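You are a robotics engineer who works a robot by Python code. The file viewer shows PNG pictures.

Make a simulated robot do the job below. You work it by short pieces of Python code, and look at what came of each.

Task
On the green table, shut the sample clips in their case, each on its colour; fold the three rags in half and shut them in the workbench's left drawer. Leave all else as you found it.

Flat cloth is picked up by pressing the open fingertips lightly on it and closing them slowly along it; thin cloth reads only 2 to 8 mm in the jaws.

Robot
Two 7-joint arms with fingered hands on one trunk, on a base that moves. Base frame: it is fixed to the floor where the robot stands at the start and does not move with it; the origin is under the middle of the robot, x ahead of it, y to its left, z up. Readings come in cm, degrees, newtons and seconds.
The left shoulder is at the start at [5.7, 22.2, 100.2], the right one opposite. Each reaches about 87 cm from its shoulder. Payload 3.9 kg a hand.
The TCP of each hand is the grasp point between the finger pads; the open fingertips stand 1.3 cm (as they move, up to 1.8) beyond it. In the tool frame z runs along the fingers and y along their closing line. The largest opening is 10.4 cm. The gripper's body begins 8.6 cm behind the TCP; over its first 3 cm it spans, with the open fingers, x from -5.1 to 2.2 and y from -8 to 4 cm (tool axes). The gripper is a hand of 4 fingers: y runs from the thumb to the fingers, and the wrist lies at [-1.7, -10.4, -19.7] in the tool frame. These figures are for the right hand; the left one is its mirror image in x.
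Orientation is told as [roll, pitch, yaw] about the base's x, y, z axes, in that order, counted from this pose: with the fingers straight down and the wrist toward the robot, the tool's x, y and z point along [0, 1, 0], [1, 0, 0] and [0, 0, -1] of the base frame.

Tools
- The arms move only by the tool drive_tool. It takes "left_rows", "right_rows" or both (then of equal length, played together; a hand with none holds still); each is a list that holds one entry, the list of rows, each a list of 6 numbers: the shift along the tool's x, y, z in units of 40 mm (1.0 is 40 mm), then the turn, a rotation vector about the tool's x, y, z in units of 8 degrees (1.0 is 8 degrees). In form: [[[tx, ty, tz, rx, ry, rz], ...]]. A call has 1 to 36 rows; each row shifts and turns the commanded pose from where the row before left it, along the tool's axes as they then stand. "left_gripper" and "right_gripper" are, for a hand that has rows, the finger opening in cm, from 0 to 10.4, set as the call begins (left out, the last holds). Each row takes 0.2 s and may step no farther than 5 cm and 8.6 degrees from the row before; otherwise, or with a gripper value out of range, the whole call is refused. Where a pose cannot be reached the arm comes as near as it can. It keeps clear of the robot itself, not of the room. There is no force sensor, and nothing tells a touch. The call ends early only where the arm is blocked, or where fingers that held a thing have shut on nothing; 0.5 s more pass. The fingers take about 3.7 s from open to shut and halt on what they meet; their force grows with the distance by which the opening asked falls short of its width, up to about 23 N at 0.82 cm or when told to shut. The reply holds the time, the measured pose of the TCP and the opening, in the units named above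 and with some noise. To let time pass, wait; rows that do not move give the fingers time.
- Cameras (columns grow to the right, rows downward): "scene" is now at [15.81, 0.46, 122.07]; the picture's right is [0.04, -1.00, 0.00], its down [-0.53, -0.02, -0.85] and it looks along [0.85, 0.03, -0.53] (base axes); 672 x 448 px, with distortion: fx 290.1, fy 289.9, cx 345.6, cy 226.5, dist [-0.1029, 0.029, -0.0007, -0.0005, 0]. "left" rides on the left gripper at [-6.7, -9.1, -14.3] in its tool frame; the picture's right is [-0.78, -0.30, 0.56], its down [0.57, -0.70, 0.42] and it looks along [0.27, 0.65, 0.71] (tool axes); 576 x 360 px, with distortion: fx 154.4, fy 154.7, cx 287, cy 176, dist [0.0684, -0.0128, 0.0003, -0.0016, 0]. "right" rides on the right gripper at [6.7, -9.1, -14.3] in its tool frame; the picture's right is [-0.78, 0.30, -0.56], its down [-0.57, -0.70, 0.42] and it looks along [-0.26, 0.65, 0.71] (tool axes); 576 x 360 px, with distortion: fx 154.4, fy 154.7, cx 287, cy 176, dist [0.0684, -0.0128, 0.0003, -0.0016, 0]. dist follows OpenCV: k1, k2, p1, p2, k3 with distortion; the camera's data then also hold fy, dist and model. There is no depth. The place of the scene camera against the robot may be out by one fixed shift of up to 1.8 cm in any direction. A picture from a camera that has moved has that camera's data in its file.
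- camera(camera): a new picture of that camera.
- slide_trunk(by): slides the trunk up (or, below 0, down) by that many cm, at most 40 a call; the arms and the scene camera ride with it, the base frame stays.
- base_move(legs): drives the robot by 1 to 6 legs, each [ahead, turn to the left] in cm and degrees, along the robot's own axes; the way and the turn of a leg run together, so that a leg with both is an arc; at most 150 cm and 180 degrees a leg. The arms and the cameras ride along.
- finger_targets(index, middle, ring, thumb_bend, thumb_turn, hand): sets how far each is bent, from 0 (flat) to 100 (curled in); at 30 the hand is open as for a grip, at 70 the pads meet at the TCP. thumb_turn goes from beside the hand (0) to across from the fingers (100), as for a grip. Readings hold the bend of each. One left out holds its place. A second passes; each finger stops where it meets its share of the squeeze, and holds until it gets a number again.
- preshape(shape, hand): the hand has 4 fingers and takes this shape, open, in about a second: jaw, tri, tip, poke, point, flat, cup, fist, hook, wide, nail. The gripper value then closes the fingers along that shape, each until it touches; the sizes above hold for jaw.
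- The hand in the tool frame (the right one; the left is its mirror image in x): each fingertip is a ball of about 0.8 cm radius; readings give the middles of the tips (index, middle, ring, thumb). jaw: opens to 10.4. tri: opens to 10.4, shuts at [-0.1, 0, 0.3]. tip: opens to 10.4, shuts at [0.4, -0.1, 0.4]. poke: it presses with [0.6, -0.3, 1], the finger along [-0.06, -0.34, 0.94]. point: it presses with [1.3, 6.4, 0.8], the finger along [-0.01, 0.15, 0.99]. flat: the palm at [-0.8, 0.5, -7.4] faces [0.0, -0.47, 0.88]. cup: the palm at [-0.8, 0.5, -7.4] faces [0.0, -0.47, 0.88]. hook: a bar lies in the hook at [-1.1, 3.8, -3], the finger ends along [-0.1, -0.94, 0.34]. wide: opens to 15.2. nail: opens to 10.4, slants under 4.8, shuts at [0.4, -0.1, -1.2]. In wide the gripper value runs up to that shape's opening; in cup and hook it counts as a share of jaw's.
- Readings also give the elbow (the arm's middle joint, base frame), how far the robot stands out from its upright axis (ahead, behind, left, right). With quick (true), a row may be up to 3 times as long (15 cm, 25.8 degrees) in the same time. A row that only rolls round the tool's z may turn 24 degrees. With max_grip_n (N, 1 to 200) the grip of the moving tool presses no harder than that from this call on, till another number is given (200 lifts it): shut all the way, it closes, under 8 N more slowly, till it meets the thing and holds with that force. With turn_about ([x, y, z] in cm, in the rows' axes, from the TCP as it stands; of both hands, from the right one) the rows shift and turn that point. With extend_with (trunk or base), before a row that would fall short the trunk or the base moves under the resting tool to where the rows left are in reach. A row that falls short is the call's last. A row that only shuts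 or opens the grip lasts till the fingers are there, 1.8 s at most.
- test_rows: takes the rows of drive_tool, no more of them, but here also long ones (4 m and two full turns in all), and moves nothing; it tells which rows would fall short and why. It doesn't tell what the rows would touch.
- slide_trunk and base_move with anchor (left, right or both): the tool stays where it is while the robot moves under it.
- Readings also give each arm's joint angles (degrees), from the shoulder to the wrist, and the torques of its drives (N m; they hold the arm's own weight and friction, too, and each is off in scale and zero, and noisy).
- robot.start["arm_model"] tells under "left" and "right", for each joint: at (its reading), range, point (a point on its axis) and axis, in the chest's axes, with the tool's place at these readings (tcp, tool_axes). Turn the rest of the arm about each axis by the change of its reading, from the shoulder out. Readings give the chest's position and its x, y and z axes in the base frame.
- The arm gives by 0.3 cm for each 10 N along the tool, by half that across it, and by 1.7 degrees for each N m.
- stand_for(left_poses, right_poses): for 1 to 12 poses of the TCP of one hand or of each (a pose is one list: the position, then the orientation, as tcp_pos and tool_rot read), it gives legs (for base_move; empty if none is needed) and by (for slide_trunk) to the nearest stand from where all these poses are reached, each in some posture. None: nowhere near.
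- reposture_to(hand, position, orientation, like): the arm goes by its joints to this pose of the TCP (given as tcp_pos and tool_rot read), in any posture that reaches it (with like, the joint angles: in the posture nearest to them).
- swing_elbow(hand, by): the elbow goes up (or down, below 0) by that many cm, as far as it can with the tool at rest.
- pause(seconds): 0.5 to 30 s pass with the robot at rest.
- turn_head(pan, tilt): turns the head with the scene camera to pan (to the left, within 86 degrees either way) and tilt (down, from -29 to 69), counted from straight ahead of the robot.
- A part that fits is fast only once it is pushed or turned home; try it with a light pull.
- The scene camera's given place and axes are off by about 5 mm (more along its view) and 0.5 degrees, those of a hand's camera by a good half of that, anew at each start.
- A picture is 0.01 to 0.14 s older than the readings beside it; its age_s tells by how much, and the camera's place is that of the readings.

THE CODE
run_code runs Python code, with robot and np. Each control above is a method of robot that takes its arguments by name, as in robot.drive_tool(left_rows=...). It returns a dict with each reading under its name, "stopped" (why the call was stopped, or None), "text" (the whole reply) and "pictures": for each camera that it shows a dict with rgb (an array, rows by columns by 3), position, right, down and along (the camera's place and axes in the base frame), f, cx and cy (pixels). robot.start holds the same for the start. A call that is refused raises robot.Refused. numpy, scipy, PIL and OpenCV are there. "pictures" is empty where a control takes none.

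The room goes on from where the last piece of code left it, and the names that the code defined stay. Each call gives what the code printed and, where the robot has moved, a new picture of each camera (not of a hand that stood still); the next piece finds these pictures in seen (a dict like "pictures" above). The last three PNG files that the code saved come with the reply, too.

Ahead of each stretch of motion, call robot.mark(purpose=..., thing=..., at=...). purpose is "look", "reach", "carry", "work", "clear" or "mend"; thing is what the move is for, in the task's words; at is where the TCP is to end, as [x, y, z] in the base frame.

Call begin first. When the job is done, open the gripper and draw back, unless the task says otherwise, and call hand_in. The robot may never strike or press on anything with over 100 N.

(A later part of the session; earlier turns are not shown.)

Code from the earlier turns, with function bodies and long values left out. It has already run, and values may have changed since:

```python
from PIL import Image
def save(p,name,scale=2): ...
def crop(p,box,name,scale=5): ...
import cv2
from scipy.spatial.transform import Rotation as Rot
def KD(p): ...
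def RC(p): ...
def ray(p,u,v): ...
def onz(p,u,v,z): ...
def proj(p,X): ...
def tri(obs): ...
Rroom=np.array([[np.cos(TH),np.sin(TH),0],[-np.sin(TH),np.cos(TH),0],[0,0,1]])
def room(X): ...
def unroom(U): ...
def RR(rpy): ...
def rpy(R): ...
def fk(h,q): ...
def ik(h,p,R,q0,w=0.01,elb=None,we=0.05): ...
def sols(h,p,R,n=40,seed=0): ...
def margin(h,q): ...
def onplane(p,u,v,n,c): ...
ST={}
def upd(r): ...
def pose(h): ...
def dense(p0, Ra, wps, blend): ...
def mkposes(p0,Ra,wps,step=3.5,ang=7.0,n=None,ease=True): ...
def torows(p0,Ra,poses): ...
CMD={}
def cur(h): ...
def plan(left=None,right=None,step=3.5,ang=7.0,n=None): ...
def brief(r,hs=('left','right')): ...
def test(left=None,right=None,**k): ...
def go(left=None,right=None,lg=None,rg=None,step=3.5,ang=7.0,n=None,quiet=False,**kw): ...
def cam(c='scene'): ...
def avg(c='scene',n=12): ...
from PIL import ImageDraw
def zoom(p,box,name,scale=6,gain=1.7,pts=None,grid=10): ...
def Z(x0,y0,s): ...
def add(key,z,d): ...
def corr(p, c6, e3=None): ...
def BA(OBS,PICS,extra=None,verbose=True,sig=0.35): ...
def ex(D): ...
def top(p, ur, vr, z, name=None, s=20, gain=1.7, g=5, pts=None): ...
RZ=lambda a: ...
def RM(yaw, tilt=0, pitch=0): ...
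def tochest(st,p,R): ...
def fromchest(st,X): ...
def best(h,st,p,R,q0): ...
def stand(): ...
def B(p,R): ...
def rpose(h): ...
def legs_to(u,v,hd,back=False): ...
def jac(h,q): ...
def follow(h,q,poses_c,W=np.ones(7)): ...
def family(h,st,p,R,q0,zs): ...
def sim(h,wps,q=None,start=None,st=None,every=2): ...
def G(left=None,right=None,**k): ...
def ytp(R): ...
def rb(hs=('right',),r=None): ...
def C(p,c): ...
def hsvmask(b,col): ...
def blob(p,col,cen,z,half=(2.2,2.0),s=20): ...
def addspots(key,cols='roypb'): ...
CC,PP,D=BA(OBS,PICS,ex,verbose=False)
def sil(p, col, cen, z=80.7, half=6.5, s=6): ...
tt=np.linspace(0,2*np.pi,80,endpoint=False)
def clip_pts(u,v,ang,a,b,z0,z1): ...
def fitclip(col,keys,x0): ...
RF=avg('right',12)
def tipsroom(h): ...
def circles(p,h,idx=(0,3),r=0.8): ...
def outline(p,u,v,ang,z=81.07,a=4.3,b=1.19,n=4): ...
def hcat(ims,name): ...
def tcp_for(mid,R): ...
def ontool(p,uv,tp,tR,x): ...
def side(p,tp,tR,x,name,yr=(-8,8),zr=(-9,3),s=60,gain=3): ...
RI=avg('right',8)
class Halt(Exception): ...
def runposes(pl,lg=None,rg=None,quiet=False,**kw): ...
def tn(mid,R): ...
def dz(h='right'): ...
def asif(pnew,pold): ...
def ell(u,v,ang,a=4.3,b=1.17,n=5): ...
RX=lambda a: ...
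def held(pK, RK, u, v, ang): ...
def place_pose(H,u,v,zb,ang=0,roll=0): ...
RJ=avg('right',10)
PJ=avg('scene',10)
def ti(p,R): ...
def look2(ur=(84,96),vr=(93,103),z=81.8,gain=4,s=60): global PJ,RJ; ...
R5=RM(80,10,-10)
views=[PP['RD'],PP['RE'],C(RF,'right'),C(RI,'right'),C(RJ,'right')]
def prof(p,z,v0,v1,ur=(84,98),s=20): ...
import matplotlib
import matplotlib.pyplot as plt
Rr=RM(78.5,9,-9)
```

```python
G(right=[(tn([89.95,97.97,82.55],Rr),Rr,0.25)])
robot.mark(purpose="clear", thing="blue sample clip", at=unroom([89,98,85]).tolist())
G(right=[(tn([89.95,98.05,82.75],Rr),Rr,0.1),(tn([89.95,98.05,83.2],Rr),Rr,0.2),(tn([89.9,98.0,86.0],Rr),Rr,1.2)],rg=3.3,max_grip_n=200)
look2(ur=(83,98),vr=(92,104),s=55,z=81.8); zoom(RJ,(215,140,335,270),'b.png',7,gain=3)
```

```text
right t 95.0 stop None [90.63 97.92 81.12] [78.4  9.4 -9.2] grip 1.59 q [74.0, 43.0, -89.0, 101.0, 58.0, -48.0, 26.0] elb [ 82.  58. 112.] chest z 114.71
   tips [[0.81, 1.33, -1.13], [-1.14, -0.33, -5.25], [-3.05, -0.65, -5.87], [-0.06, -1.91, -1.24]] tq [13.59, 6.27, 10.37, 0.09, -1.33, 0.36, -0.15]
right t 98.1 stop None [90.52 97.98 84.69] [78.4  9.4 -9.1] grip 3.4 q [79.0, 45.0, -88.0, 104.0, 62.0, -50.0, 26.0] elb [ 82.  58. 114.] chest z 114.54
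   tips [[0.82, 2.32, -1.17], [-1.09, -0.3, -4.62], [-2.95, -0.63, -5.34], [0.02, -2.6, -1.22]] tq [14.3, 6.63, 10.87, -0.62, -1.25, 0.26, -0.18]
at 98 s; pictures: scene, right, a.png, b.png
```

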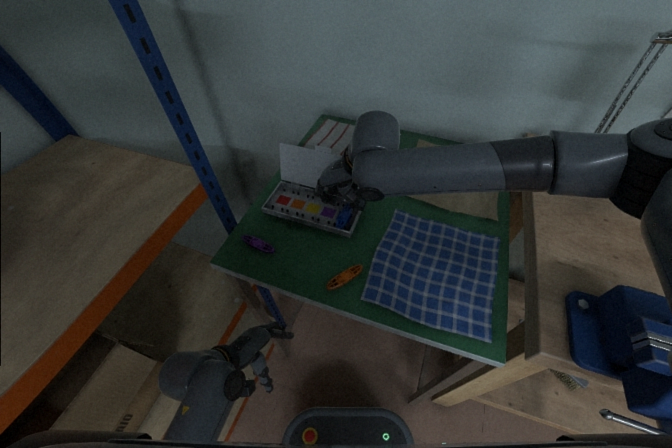

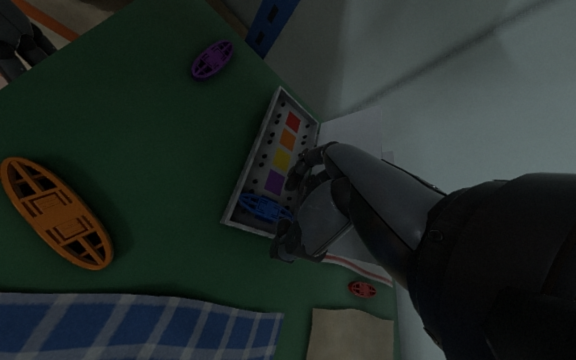

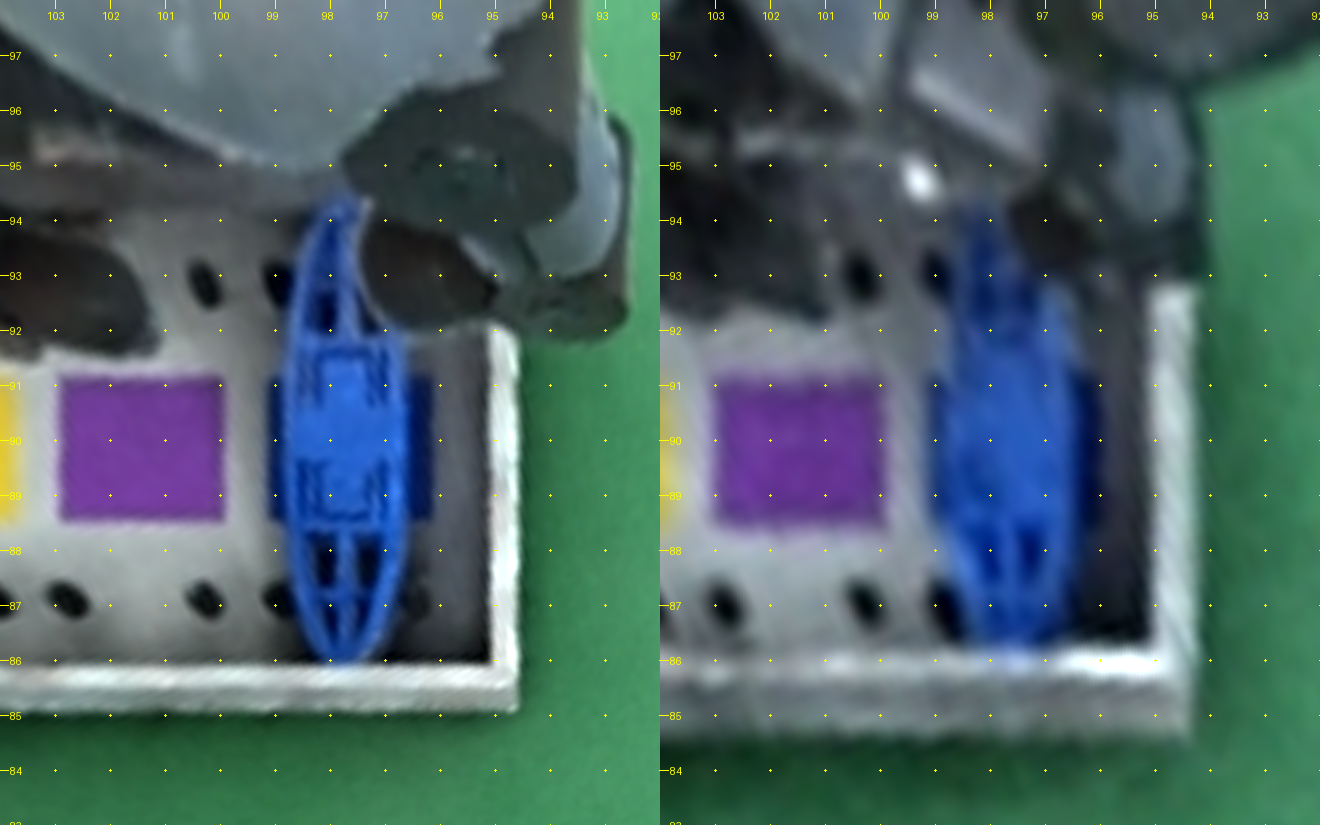

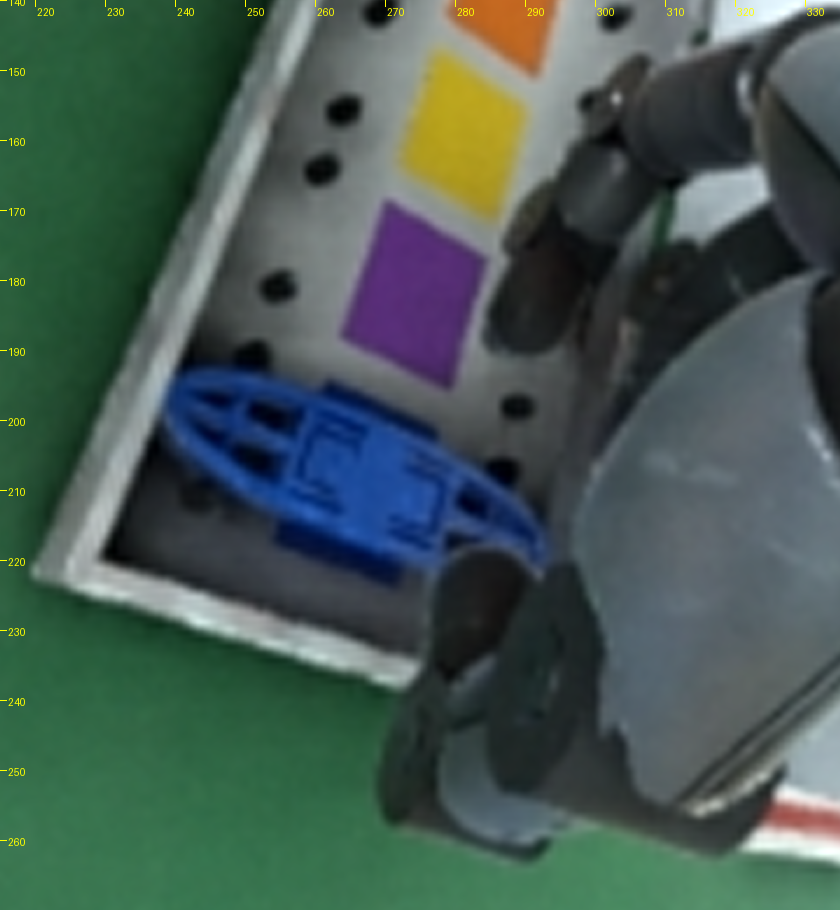

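```python
robot.mark(purpose="reach", thing="purple sample clip", at=unroom([76.85,113.07,80]).tolist())
Rp=RM(161.5,7,1)
w=[(tn([85,102,87],RM(100,8,-4)),RM(100,8,-4)),(tn([77,112.6,84.5],Rp),Rp)]
sim('right',w,every=3)
G(right=w,step=3,ang=7.5)
RJ=avg('right',8); rf=C(RJ,'right')
top(rf,(72,82),(106,120),81.07,'a.png',s=70,gain=3.5,g=1,pts=ell(76.85,113.07,83.5));
```

```text
[ 87. 101.  86.] [ 80.  43. -87. 105.  71. -43.   8.] e0.0 m39 elb [ 82.  58. 115.]
[ 84. 105.  85.] [ 81.  37. -85.  99.  90. -42. -21.] e0.0 m45 elb [ 82.  62. 114.]
[ 81. 108.  84.] [ 79.  26. -78.  85. 105. -52. -52.] e0.0 m49 elb [ 81.  67. 112.]
[ 78. 112.  84.] [ 79.  11. -73.  64. 113. -67. -78.] e0.0 m34 elb [ 78.  74. 110.]
[ 77. 113.  83.] [ 80.   4. -71.  55. 114. -73. -86.] e0.0 m27 elb [ 76.  76. 110.]
right t 101.2 stop None [ 77.16 113.38  83.07] [161.5   7.1   1. ] grip 3.4 q [79.0, 3.0, -69.0, 54.0, 111.0, -74.0, -87.0] elb [ 76.  77. 109.] chest z 114.61
   tips [[0.86, 2.37, -1.17], [-1.09, -0.3, -4.62], [-2.95, -0.63, -5.34], [0.02, -2.6, -1.22]] tq [14.7, 4.83, 7.75, 1.16, -0.24, 0.03, -0.14]
at 101 s; pictures: scene, right, a.png
```

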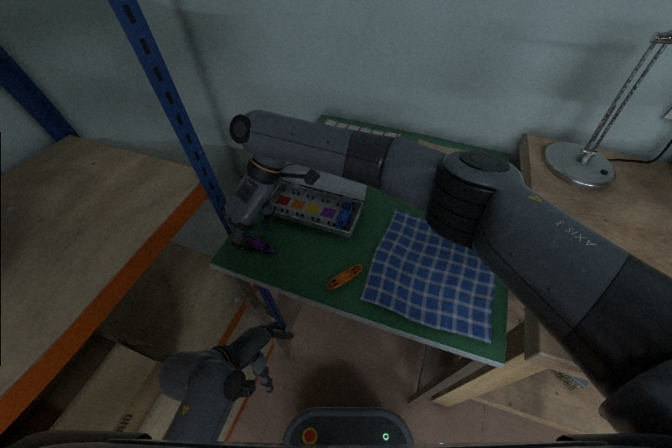

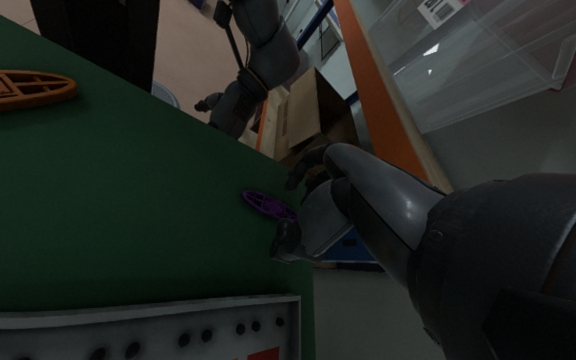

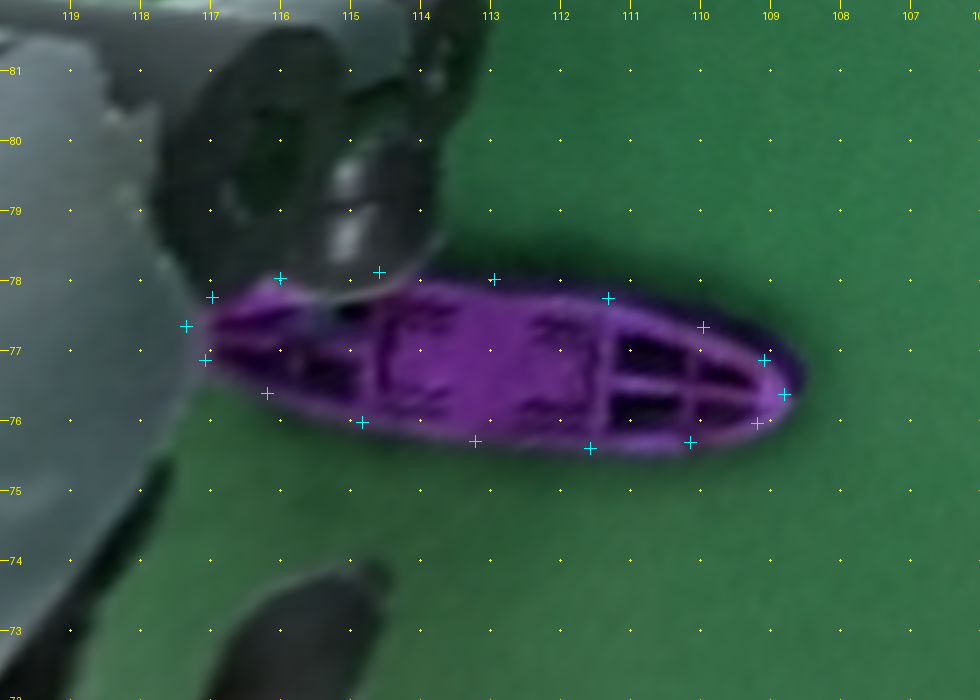

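```python
Rp=RM(162,7,2)
G(right=[(tn([76.6,113.0,82.0],Rp),Rp,0.9),(tn([76.6,113.0,80.95],Rp),Rp,0.35)])
print('dev',dz(),tipsroom('right')[[0,3]])
```

```text
right t 102.9 stop None [ 76.72 113.81  79.82] [161.8   7.1   1.8] grip 3.48 q [79.0, -2.0, -72.0, 45.0, 115.0, -73.0, -92.0] elb [ 74.  78. 109.] chest z 114.62
   tips [[0.86, 2.24, -1.22], [-1.09, -0.3, -4.62], [-2.95, -0.63, -5.34], [-0.03, -2.58, -1.43]] tq [12.23, 4.29, 4.99, 0.32, -0.55, -0.12, -0.18]
dev [0.08 0.24 0.06] [[ 74.31 113.54  80.99]
 [ 79.17 112.86  81.16]]
at 103 s; pictures: scene, right
```

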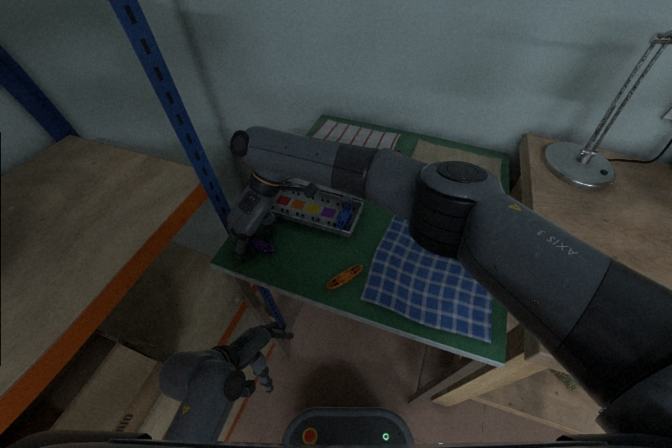

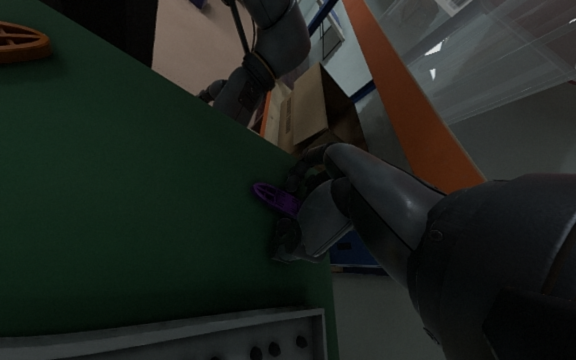

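```python
G(right=[(tn([76.6,112.95,80.97],Rp),Rp,0.35)],rg=0,max_grip_n=5,n=2)
RK0=avg('right',8); pK,RK=rpose('right'); rk=C(RK0,'right')
robot.mark(purpose="carry", thing="purple sample clip", at=unroom([90.8,102,81.2]).tolist())
G(right=[(tn([76.6,112.95,83.4],Rp),Rp,0.8)])
RJ=avg('right',8)
hcat([top(p,(73.5,80),(107.5,116),81.07,'a.png',s=80,gain=4.5,g=1,pts=ell(76.8,113.0,84)) for p in (rk,C(asif(RJ,RK0),'right'))],'a.png')
```

```text
right t 104.6 stop None [ 76.76 113.76  79.82] [161.8   7.1   1.7] grip 1.89 q [79.0, -2.0, -72.0, 45.0, 115.0, -73.0, -92.0] elb [ 74.  78. 108.] chest z 114.61
   tips [[0.92, 1.49, -1.21], [-0.99, -0.3, -5.08], [-3.06, -0.67, -5.92], [-0.04, -1.87, -1.39]] tq [11.38, 4.28, 4.61, 0.57, -0.4, -0.46, -0.16]
right t 105.9 stop None [ 76.79 113.72  81.99] [161.8   7.1   1.7] grip 1.78 q [81.0, 1.0, -73.0, 50.0, 117.0, -72.0, -90.0] elb [ 75.  77. 110.] chest z 114.61
   tips [[0.92, 1.49, -1.21], [-1.08, -0.19, -5.69], [-3.02, -0.41, -6.16], [-0.03, -1.91, -1.29]] tq [14.93, 5.28, 7.96, 0.23, -0.1, -0.19, -0.14]
at 106 s; pictures: scene, right, a.png
```

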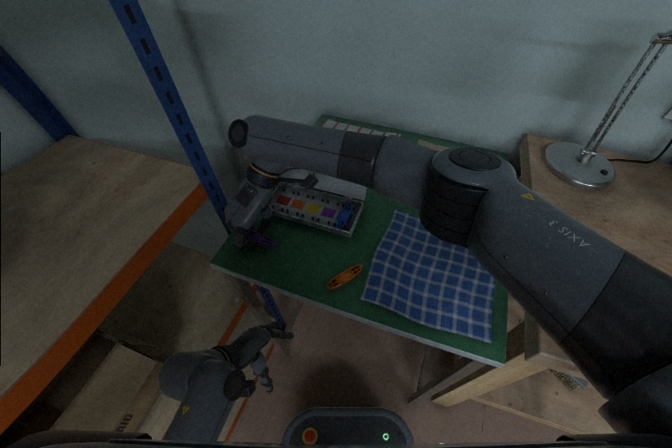

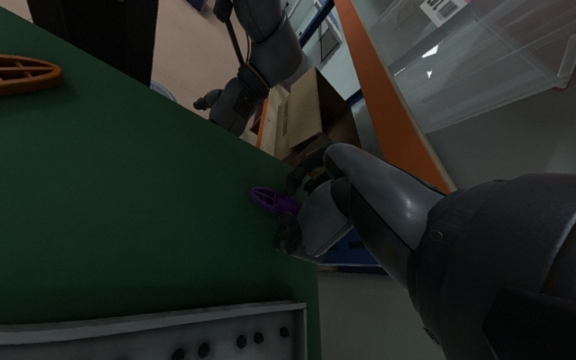

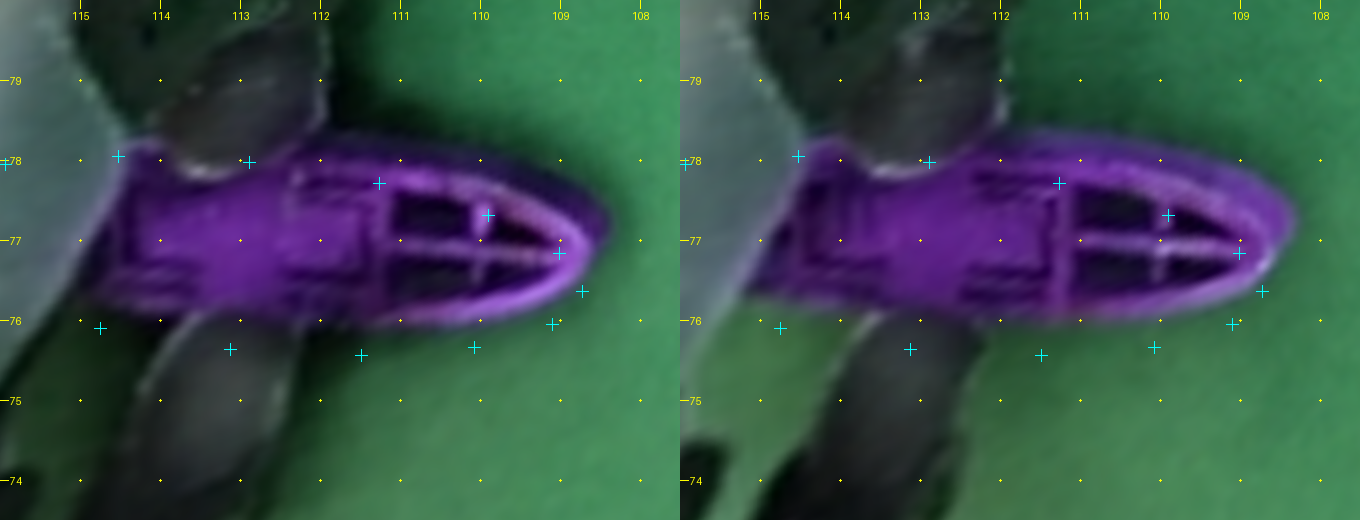

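```python
RY=lambda a:Rot.from_euler('y',a,degrees=True).as_matrix()
def place_pose(H,u,v,zb,ang=0,roll=0,dip=0):
    c,Rc=H; R=RZ(ang)@RY(-dip)@RX(roll)@Rc.T; return np.array([u,v,zb])-R@c,R
def clipview(p,H,pose_,name='a.png',s=85,gain=4.5):
    # picture rectified on the held clip's top face, in the clip's axes, with the model drawn on it
    c,Rc=H; tp,tR=pose_; o=tp+tR@c; A=tR@Rc
    xs=np.arange(-5.2,3,1/s)[::-1]; ys=np.arange(-2.6,2.6,1/s)[::-1]; Xg,Yg=np.meshgrid(xs,ys,indexing='ij')
    X=(np.stack([Xg,Yg,np.full_like(Xg,0.85)],-1).reshape(-1,3)@A.T+o)@Rroom; uv=proj(p,X).astype(np.float32)
    b=cv2.remap(p['rgbf'].astype(np.float32),uv[:,0].reshape(Xg.shape),uv[:,1].reshape(Xg.shape),cv2.INTER_CUBIC)
    im=Image.fromarray(np.clip(b*gain,0,255).astype(np.uint8)); d=ImageDraw.Draw(im)
    P=lambda x,y:((ys[0]-y)*s,(xs[0]-x)*s)
    for x in np.arange(-5,3,0.25): q=P(x,0); d.ellipse([q[0]-1,q[1]-1,q[0]+1,q[1]+1],fill='cyan')
    for y in np.arange(-1.5,1.51,0.25):
        for x in(-1.65,): q=P(x,y); d.ellipse([q[0]-1,q[1]-1,q[0]+1,q[1]+1],fill='cyan')
    for t in tt[::2]: q=P(4.3*np.cos(t),1.17*np.sin(t)); d.ellipse([q[0]-1,q[1]-1,q[0]+1,q[1]+1],fill='yellow')
    im.save(name); return im
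H=held(pK,RK,77.1,112.87,87)
ph,Rh=place_pose(H,90.35,101.7,80.97+2.3,0,-6,6); print(ph,ytp(Rh))
G(right=[(tn([79,110.5,85.2],RM(145,8,0)),RM(145,8,0),2),(tn([85,103.5,85.5],RM(100,10,-3)),RM(100,10,-3),2.5),(ph+[0,0,0.5],Rh,2),(ph,Rh,0.5)],ang=7)
def hover_look(cols,vr):
    global RJ,PJ
    RJ=avg('right',10); rf=C(RJ,'right')
    for c in cols: print(c,blob(rf,c,room(D['s'+c]),80.97,half=(2.3,2.2))[0])
    hcat([clipview(rf,H,rpose('right')),top(rf,(84,96),vr,80.97,'a.png',s=58,gain=3.5,g=1)],'a.png'); print('dev',dz())
hover_look('ro',(95,111))
```

```text
[ 91.26 102.04  82.93] [75.28 14.44 -2.6 ]
right t 109.3 stop None [ 91.28 102.26  82.75] [75.  14.4 -2.7] grip 1.78 q [83.0, 38.0, -98.0, 99.0, 47.0, -41.0, 43.0] elb [ 82.  61. 115.] chest z 114.58
   tips [[0.92, 1.49, -1.21], [-1.08, -0.19, -5.69], [-3.02, -0.41, -6.16], [-0.03, -1.91, -1.29]] tq [13.94, 7.06, 10.3, -1.1, -1.27, 0.27, -0.18]
r [ 90.18 113.79  80.97]
o [ 90.17 109.79  80.97]
dev [ 0.01  0.22 -0.18]
at 109 s; pictures: scene, right, a.png
```

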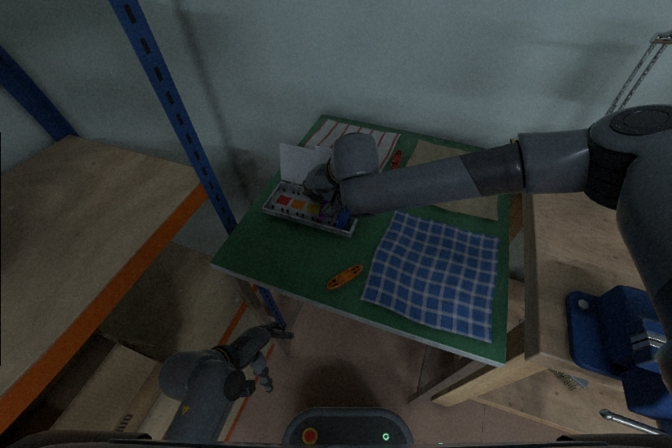

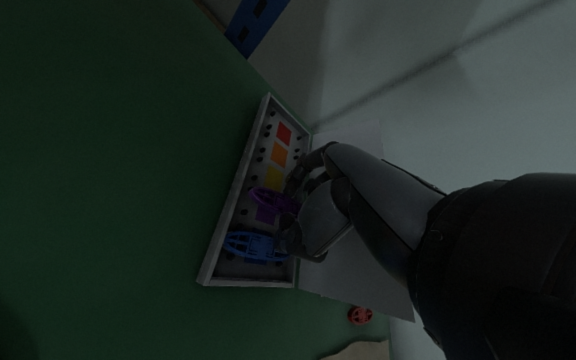

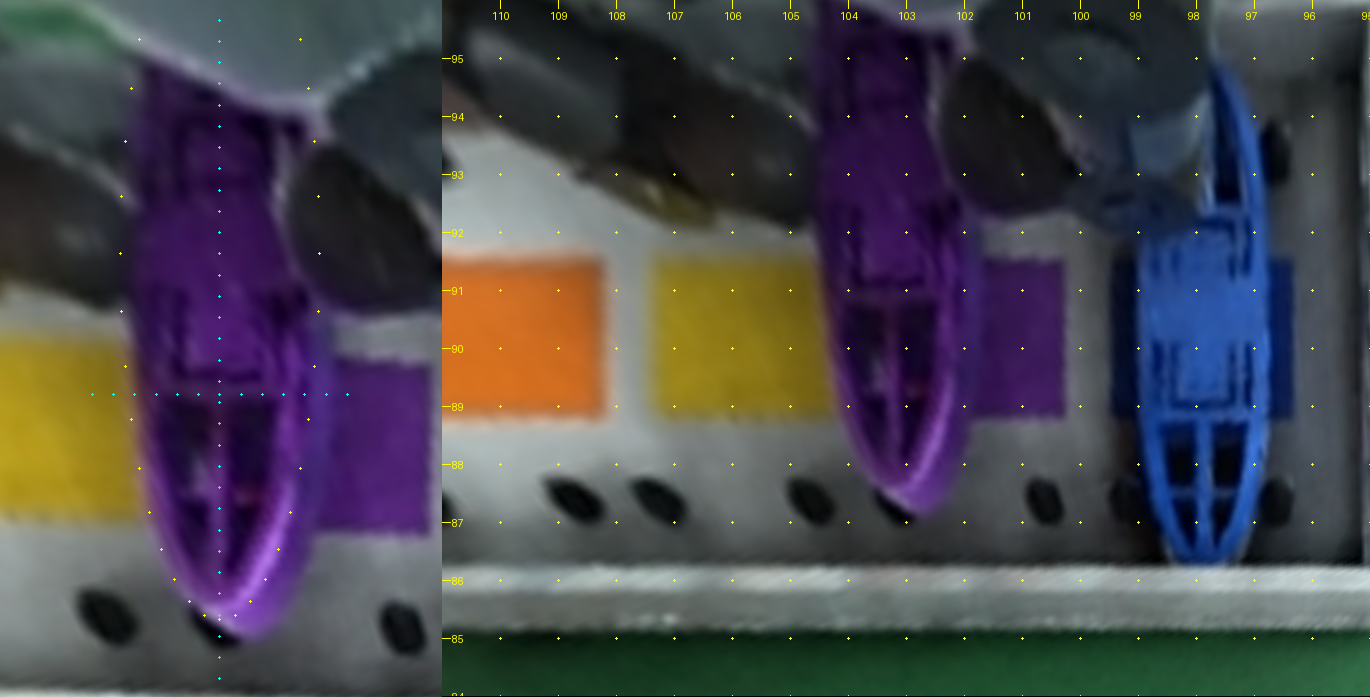

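```python
FL=80.97
def insert(u0,v0,roll,zb=0.5):
    w=[place_pose(H,u0+0.1,v0,FL+1.3,0,roll,6)+(0.5,),place_pose(H,u0-0.3,v0,FL+1.15,0,roll,6)+(0.25,),place_pose(H,u0-0.27,v0,FL+zb+0.1,0,roll,3)+(0.25,)]
    G(right=w,ang=2); print('dev',dz())
    tp,tR=rpose('right'); print('clip bottom centre',tp+tR@H[0])
    global RJ; RJ=avg('right',8); rf=C(RJ,'right')
    hcat([clipview(rf,H,rpose('right')),top(rf,(84,96),(v0-4,v0+4),81.3,'a.png',s=58,gain=4,g=1),top(rf,(84,96),(v0-4,v0+4),FL+zb+0.85,'a.png',s=58,gain=4,g=1)],'a.png')
    return w[-1][:2]
p2,R2=insert(90.17,101.62,-6)
```

```text
right t 111.2 stop None [ 90.87 102.12  80.98] [75.2 11.8 -3.3] grip 1.78 q [82.0, 38.0, -99.0, 97.0, 49.0, -39.0, 42.0] elb [ 82.  61. 114.] chest z 114.66
   tips [[0.92, 1.49, -1.21], [-1.08, -0.19, -5.69], [-3.02, -0.41, -6.16], [-0.03, -1.91, -1.29]] tq [14.13, 6.69, 10.48, -1.16, -1.12, 0.35, -0.19]
dev [ 0.07  0.15 -0.2 ]
clip bottom centre [ 89.97 101.78  81.37]
at 111 s; pictures: scene, right, a.png
```

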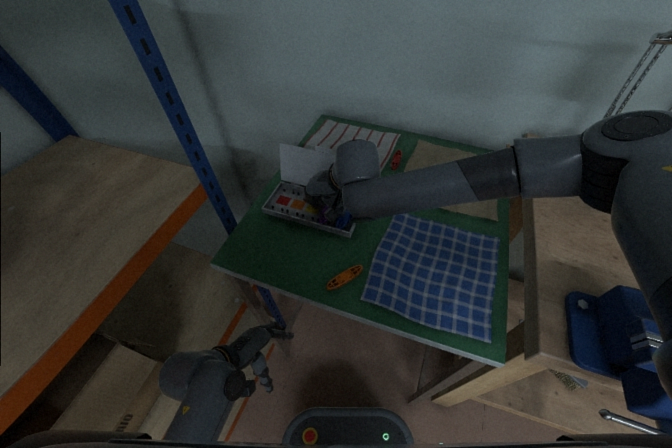

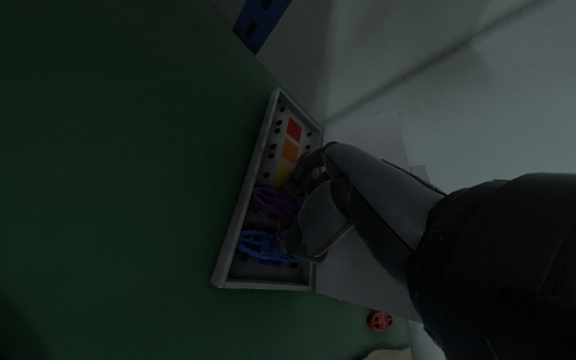

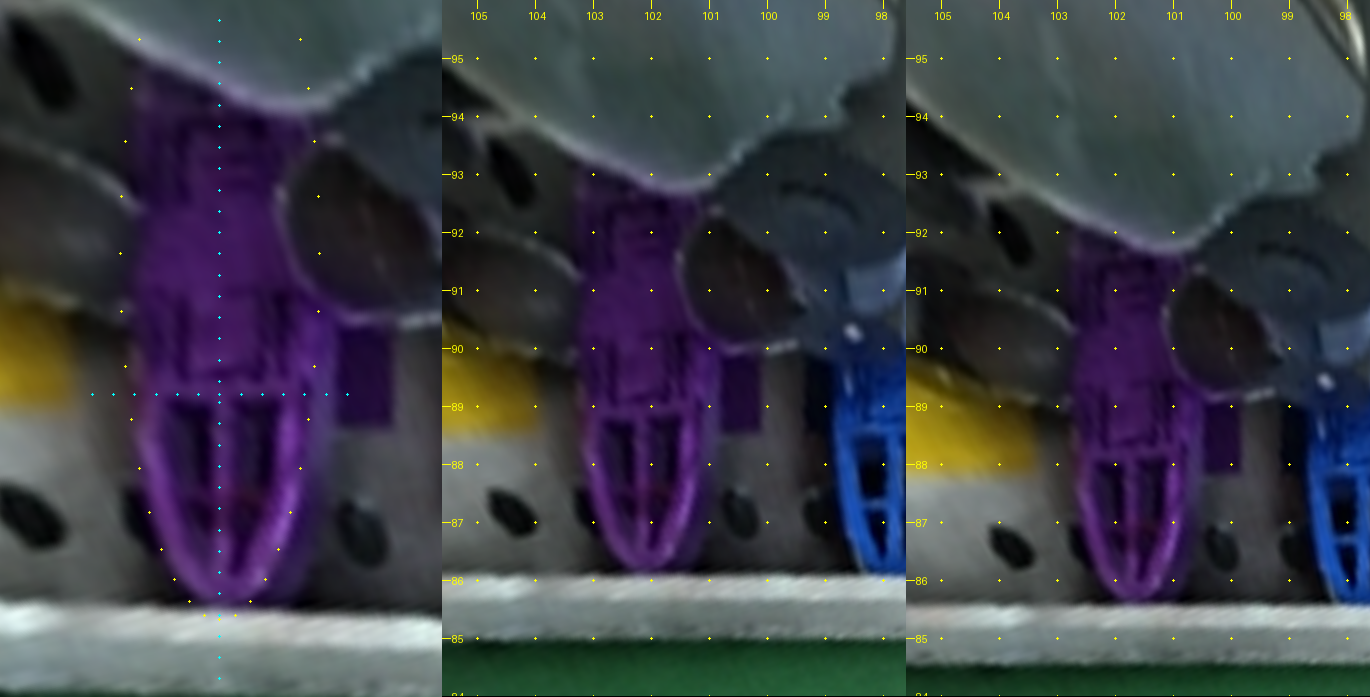

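```python
robot.mark(purpose="clear", thing="purple sample clip", at=(unroom(p2+[0,0,3.5])).tolist())
def release(p2,R2,dv=0.05):
    G(right=[(p2+[0,dv,0.15],R2,0.08),(p2+[0,dv,0.6],R2,0.22),(p2+[0,dv,3.6],R2,1.2)],rg=3.3,max_grip_n=200)
release(p2,R2)
look2(ur=(83,98),vr=(95,107),s=55,z=81.8)
```

```text
right t 114.0 stop None [ 90.83 102.23  84.67] [75.3 11.9 -3.3] grip 3.27 q [85.0, 40.0, -98.0, 100.0, 53.0, -41.0, 40.0] elb [ 82.  61. 116.] chest z 114.66
   tips [[0.93, 2.33, -1.2], [-1.02, -0.51, -4.59], [-2.98, -0.73, -5.41], [0.0, -2.48, -1.28]] tq [14.56, 7.45, 10.55, -1.19, -1.16, 0.15, -0.18]
at 114 s; pictures: scene, right, a.png
```

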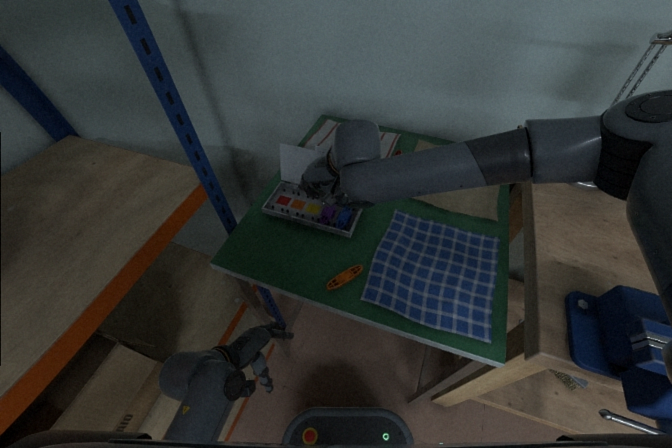

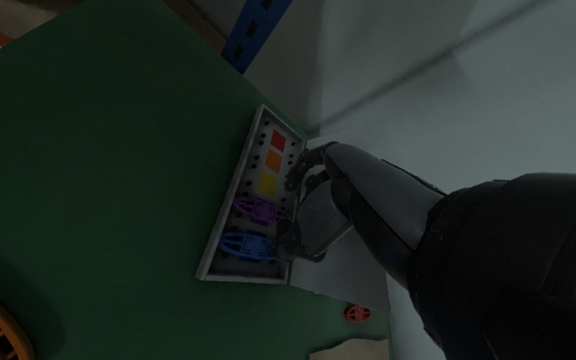

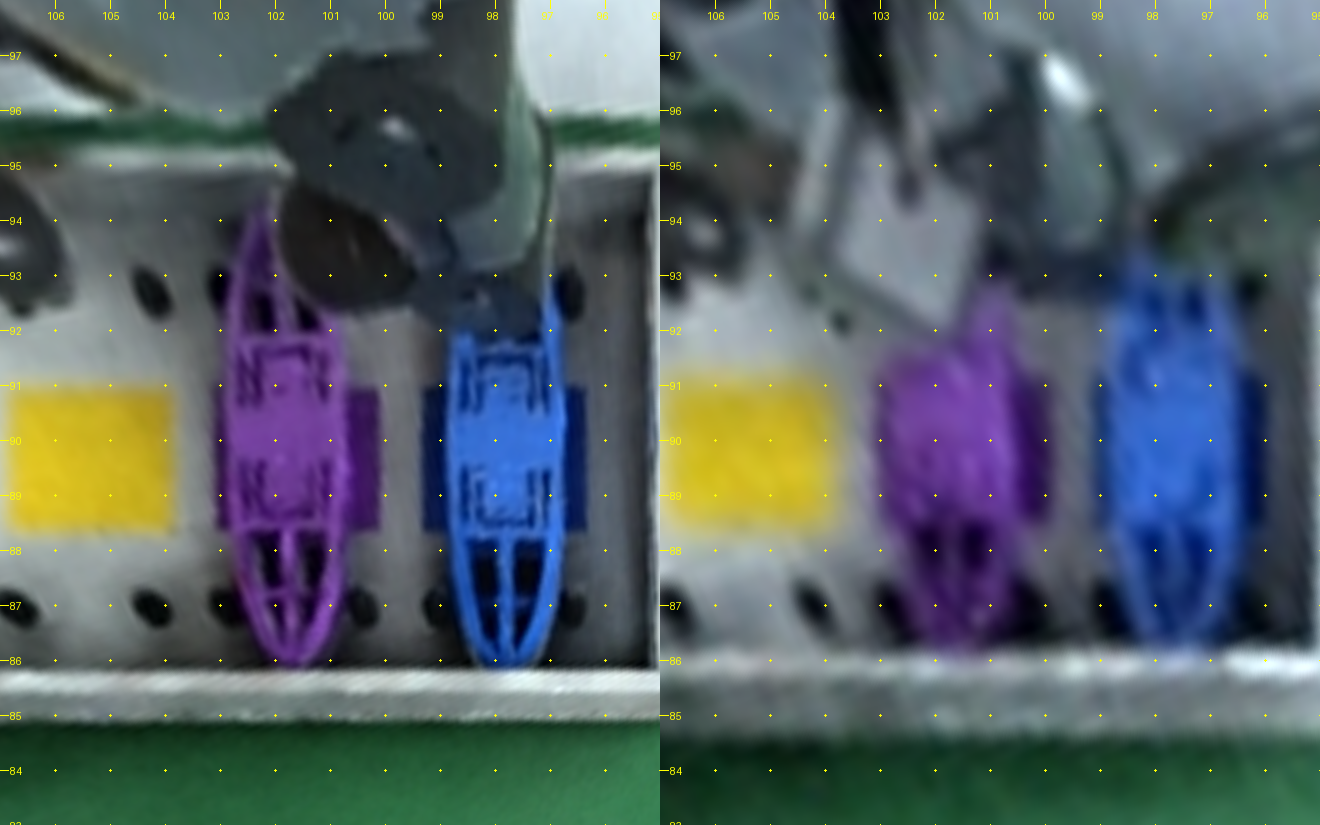

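```python
s0=stand(); q0=np.array(ST['right_joint angles'])
def fw(st,d,z=None): return (st[0]+d*np.cos(np.radians(st[2])),st[1]+d*np.sin(np.radians(st[2])),st[2],z or st[3])
TT=[('O',(75.9,92.4,79.8),RM(43,5,2)),('Oh',(77,94,84),RM(50,5,2)),('R',(115.6,91.5,79.8),RM(83,10,2)),('R15',(115.6,91.5,79.8),RM(83,16,2)),('Ydrag',(100.3,100.1,81.6),RM(78,-10,4)),('Ypick',(100,90.3,79.8),RM(-12,3,2)),('sR',(91,114,81),RM(77,11,6)),('sB',(91,106,81),RM(77,11,-3))]
for st in (s0,fw(s0,5),fw(s0,7),fw(s0,7,110)):
    print(np.round(st,1))
    for n,p,R in TT:
        (q,e,el),=family('right',st,p,R,q0,[st[3]-1]); print('  ',n,q.round(0),'e%.1f m%.0f'%(e,margin('right',q)),el.round(0))
top(C(RI,'right'),(96,104),(93,104),81.07,'a.png',s=70,gain=4,g=1);
```

```text
[ 37.2  77.2  19.9 114.7]
   O [  79.   46. -112.  131.   16.  -69.  103.] e0.0 m13 [ 82.  56. 114.]
   Oh [  76.   51. -101.  133.   22.  -66.   89.] e0.0 m11 [ 82.  54. 114.]
   R [ 73.  18. -56.  20. 100. -50. -67.] e0.8 m18 [ 80.  69. 109.]
   R15 [  83.   22. -106.   27.  150.  -36.  -72.] e0.1 m14 [ 80.  69. 112.]
   Ydrag [ 81.  35. -91.  65. 124. -35. -28.] e0.0 m40 [ 82.  63. 114.]
   Ypick [  81.   38. -102.   93.   47.  -76.  118.] e0.0 m39 [ 82.  61. 114.]
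   sR [  87.   19. -106.   75.   48.  -24.   49.] e0.0 m41 [ 80.  71. 114.]
   sB [ 83.  31. -98.  89.  55. -37.  37.] e0.0 m49 [ 82.  65. 114.]
[ 41.9  78.9  19.9 114.7]
   O [  80.   44. -117.  137.   12.  -76.  110.] e0.0 m7 [ 87.  59. 114.]
   Oh [  77.   49. -106.  140.   17.  -72.   95.] e0.0 m4 [ 86.  56. 114.]
   R [ 79.  40. -94.  58. 125. -32. -51.] e0.0 m39 [ 87.  62. 114.]
   R15 [ 78.  44. -95.  68. 108. -24. -38.] e0.0 m52 [ 87.  60. 114.]
   Ydrag [ 77.  44. -89.  85. 106. -29. -10.] e0.0 m58 [ 87.  59. 114.]
   Ypick [  79.   43. -102.  105.   44.  -81.  123.] e0.0 m34 [ 87.  60. 114.]
   sR [  86.   23. -105.   87.   36.  -30.   60.] e0.0 m42 [ 85.  70. 114.]
   sB [ 82.  35. -99. 100.  45. -41.  46.] e0.0 m44 [ 87.  65. 114.]
[ 43.8  79.6  19.9 114.7]
   O [  81.   42. -119.  139.   11.  -78.  113.] e0.0 m5 [ 89.  61. 114.]
   Oh [  78.   48. -108.  142.   16.  -75.   98.] e0.0 m2 [ 88.  58. 114.]
   R [ 77.  45. -92.  69. 114. -29. -42.] e0.0 m50 [ 89.  59. 114.]
   R15 [ 76.  48. -94.  76.  97. -23. -28.] e0.0 m53 [ 88.  58. 114.]
   Ydrag [ 76.  47. -89.  92. 100. -28.  -4.] e0.0 m52 [ 88.  58. 114.]
   Ypick [  79.   44. -102.  109.   43.  -83.  126.] e0.0 m32 [ 89.  60. 114.]
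   sR [  85.   25. -105.   91.   33.  -32.   63.] e0.0 m42 [ 87.  70. 114.]
   sB [ 81.  36. -99. 104.  42. -43.  50.] e0.0 m40 [ 89.  65. 114.]
[ 43.8  79.6  19.9 110. ]
   O [  64.   46. -100.  143.   13.  -88.   95.] e0.8 m1 [ 87.  57. 103.]
   Oh [ 49.  43. -79. 143.  16. -91.  72.] e1.1 m1 [84. 55. 97.]
   R [ 74.  49. -82.  74. 103. -36. -35.] e0.0 m61 [ 88.  57. 109.]
   R15 [ 74.  52. -84.  81.  90. -31. -26.] e0.0 m63 [ 88.  56. 109.]
   Ydrag [ 74.  50. -80.  95.  96. -36.  -0.] e0.0 m49 [ 88.  57. 109.]
   Ypick [ 76.  48. -93. 113.  44. -90. 120.] e0.0 m25 [ 88.  58. 109.]
   sR [ 83.  28. -95.  96.  40. -39.  52.] e0.0 m48 [ 88.  69. 109.]
   sB [ 80.  38. -90. 108.  48. -50.  43.] e0.0 m36 [ 89.  63. 109.]
at 114 s; pictures: a.png
```

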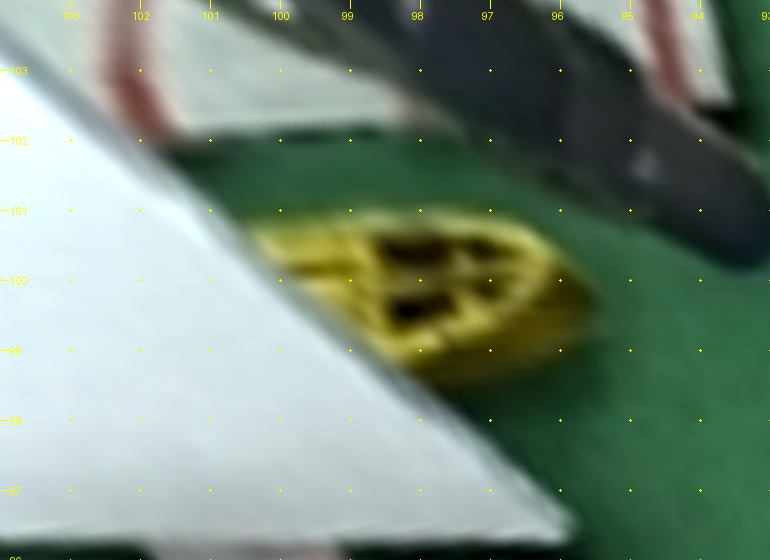

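```python
robot.mark(purpose="reach", thing="red sample clip", at=unroom([115.7,91.6,79.8]).tolist())
Rr=RM(80,10,2)
G(right=[((89.5,95,86),None),((91.5,85.5,86.5),Rr)],step=3)
r=upd(robot.base_move(legs=[[4.3,0]])); CMD.clear(); print(stand())
Rr=RM(82,10,2)
G(right=[((106,87.5,86.5),Rr),(tn([115.0,91.2,84.6],Rr),Rr)],step=3)
RJ=avg('right',10); PJ=avg('scene',10); rf=C(RJ,'right'); RYv=rf
hcat([top(rf,(108,122),(86,97),81.07,'a.png',s=55,gain=3.5,g=1),top(rf,(95,106),(94,107),81.07,'a.png',s=55,gain=4,g=1)],'a.png')
```

```text
right t 115.9 stop None [91.55 85.62 86.37] [79.8 10.3  2.1] grip 3.27 q [83.0, 74.0, -104.0, 124.0, 52.0, -25.0, 27.0] elb [ 78.  45. 120.] chest z 114.44
   tips [[0.93, 2.33, -1.2], [-1.02, -0.51, -4.59], [-2.98, -0.73, -5.41], [0.0, -2.48, -1.28]] tq [11.55, 5.57, 9.26, -0.92, -1.01, 0.51, -0.18]
(np.float64(41.15595848690652), np.float64(78.57760992180933), np.float64(19.920084633878865), np.float64(114.44))
right t 119.5 stop None [115.74  91.25  83.31] [82.1  9.7  2. ] grip 3.27 q [78.0, 42.0, -87.0, 61.0, 115.0, -36.0, -44.0] elb [ 86.  60. 114.] chest z 114.49
   tips [[0.93, 2.33, -1.2], [-1.02, -0.51, -4.59], [-2.98, -0.73, -5.41], [0.0, -2.48, -1.28]] tq [17.24, 9.11, 8.72, -1.6, -0.78, 0.6, -0.1]
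at 119 s; pictures: scene, right, left, a.png
```

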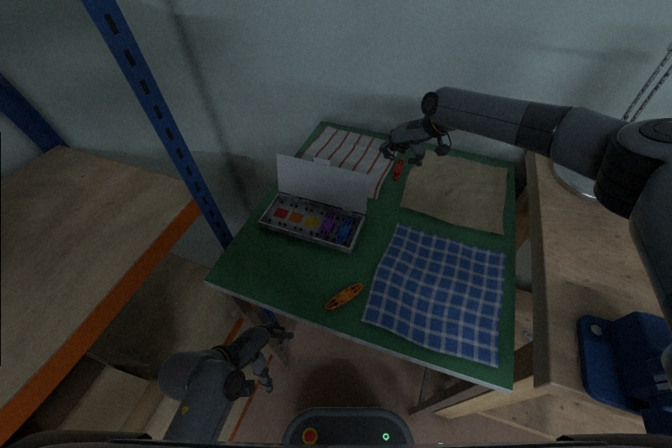

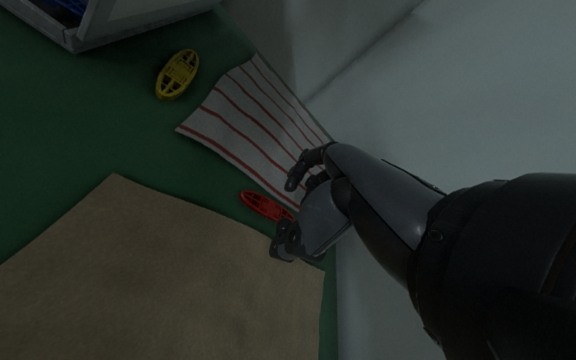

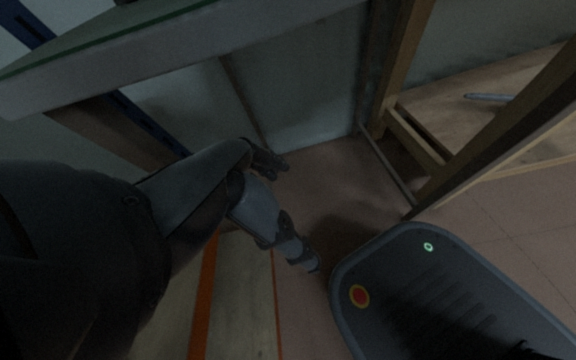

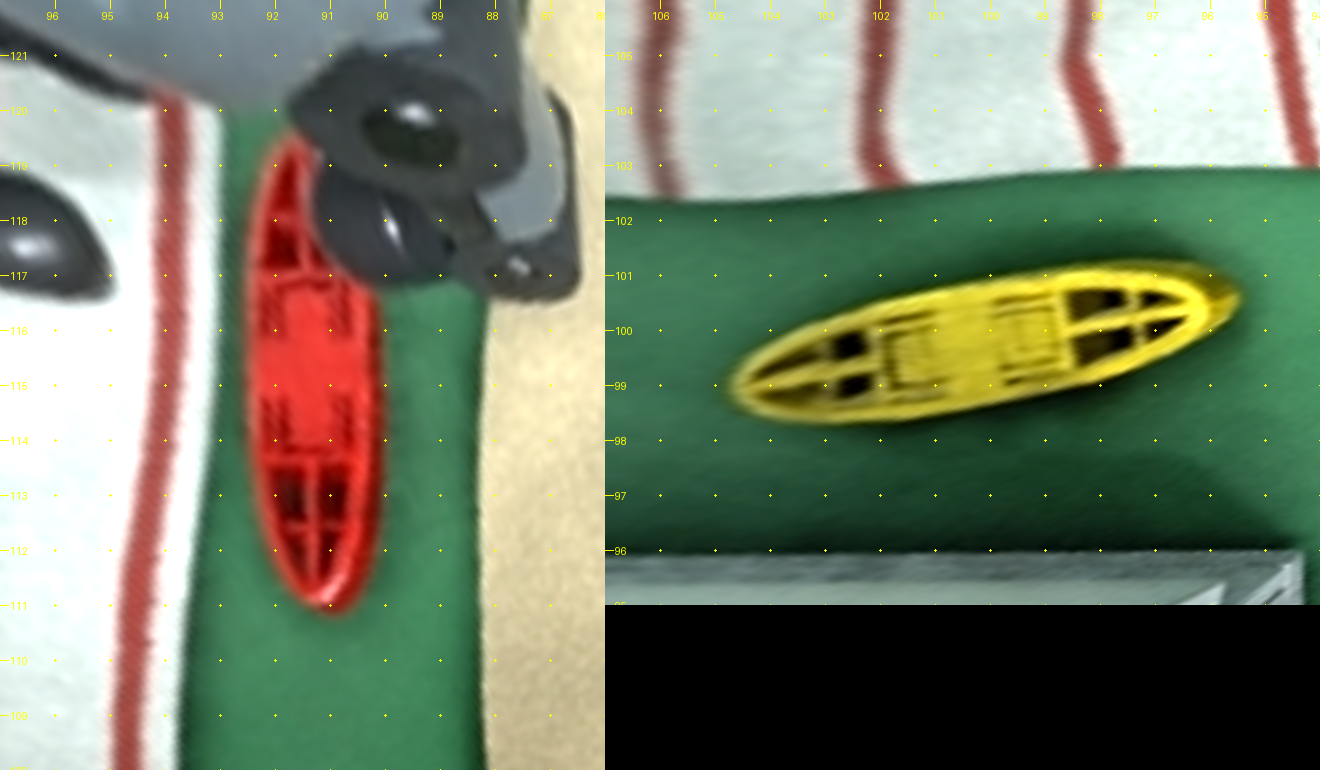

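```python
Rr=RM(80,9,2.5)
G(right=[(tn([115.3,91.45,82.2],Rr),Rr,0.9),(tn([115.3,91.45,81.3],Rr),Rr,0.35)],rg=3.0)
print('dev',dz(),tipsroom('right')[[0,3]])
G(right=[(tn([115.3,90.85,80.98],Rr),Rr,0.23)],rg=0,max_grip_n=5)
print('dev',dz(),tipsroom('right')[[0,3]])
RK0=avg('right',8); pK,RK=rpose('right'); rk=C(RK0,'right')
top(rk,(109,119),(86,96),81.07,'a.png',s=80,gain=3.5,g=1); zoom(RK0,(235,160,325,260),'b.png',8,gain=3.5)
```

```text
right t 121.2 stop None [115.98  91.53  79.98] [79.9  8.7  2.6] grip 3.16 q [75.0, 39.0, -85.0, 55.0, 115.0, -35.0, -46.0] elb [ 86.  61. 112.] chest z 114.49
   tips [[0.93, 2.22, -1.15], [-1.02, -0.51, -4.59], [-2.98, -0.73, -5.41], [0.03, -2.39, -1.4]] tq [18.03, 9.55, 7.79, -1.48, -0.81, 0.57, -0.1]
dev [ 0.07  0.04 -0.15] [[115.27  93.86  81.08]
 [115.33  89.16  81.25]]
right t 122.2 stop None [116.01  91.02  79.94] [79.8  8.8  2.8] grip 2.08 q [74.0, 40.0, -85.0, 56.0, 115.0, -35.0, -46.0] elb [ 86.  61. 112.] chest z 114.5
   tips [[0.86, 1.57, -1.28], [-1.02, -0.51, -4.59], [-2.98, -0.73, -5.41], [0.03, -2.03, -1.38]] tq [14.98, 9.8, 6.64, -1.69, -0.83, -0.03, -0.24]
dev [0.09 0.13 0.13] [[115.24  92.69  81.15]
 [115.42  89.    81.2 ]]
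at 122 s; pictures: scene, right, a.png, b.png
```

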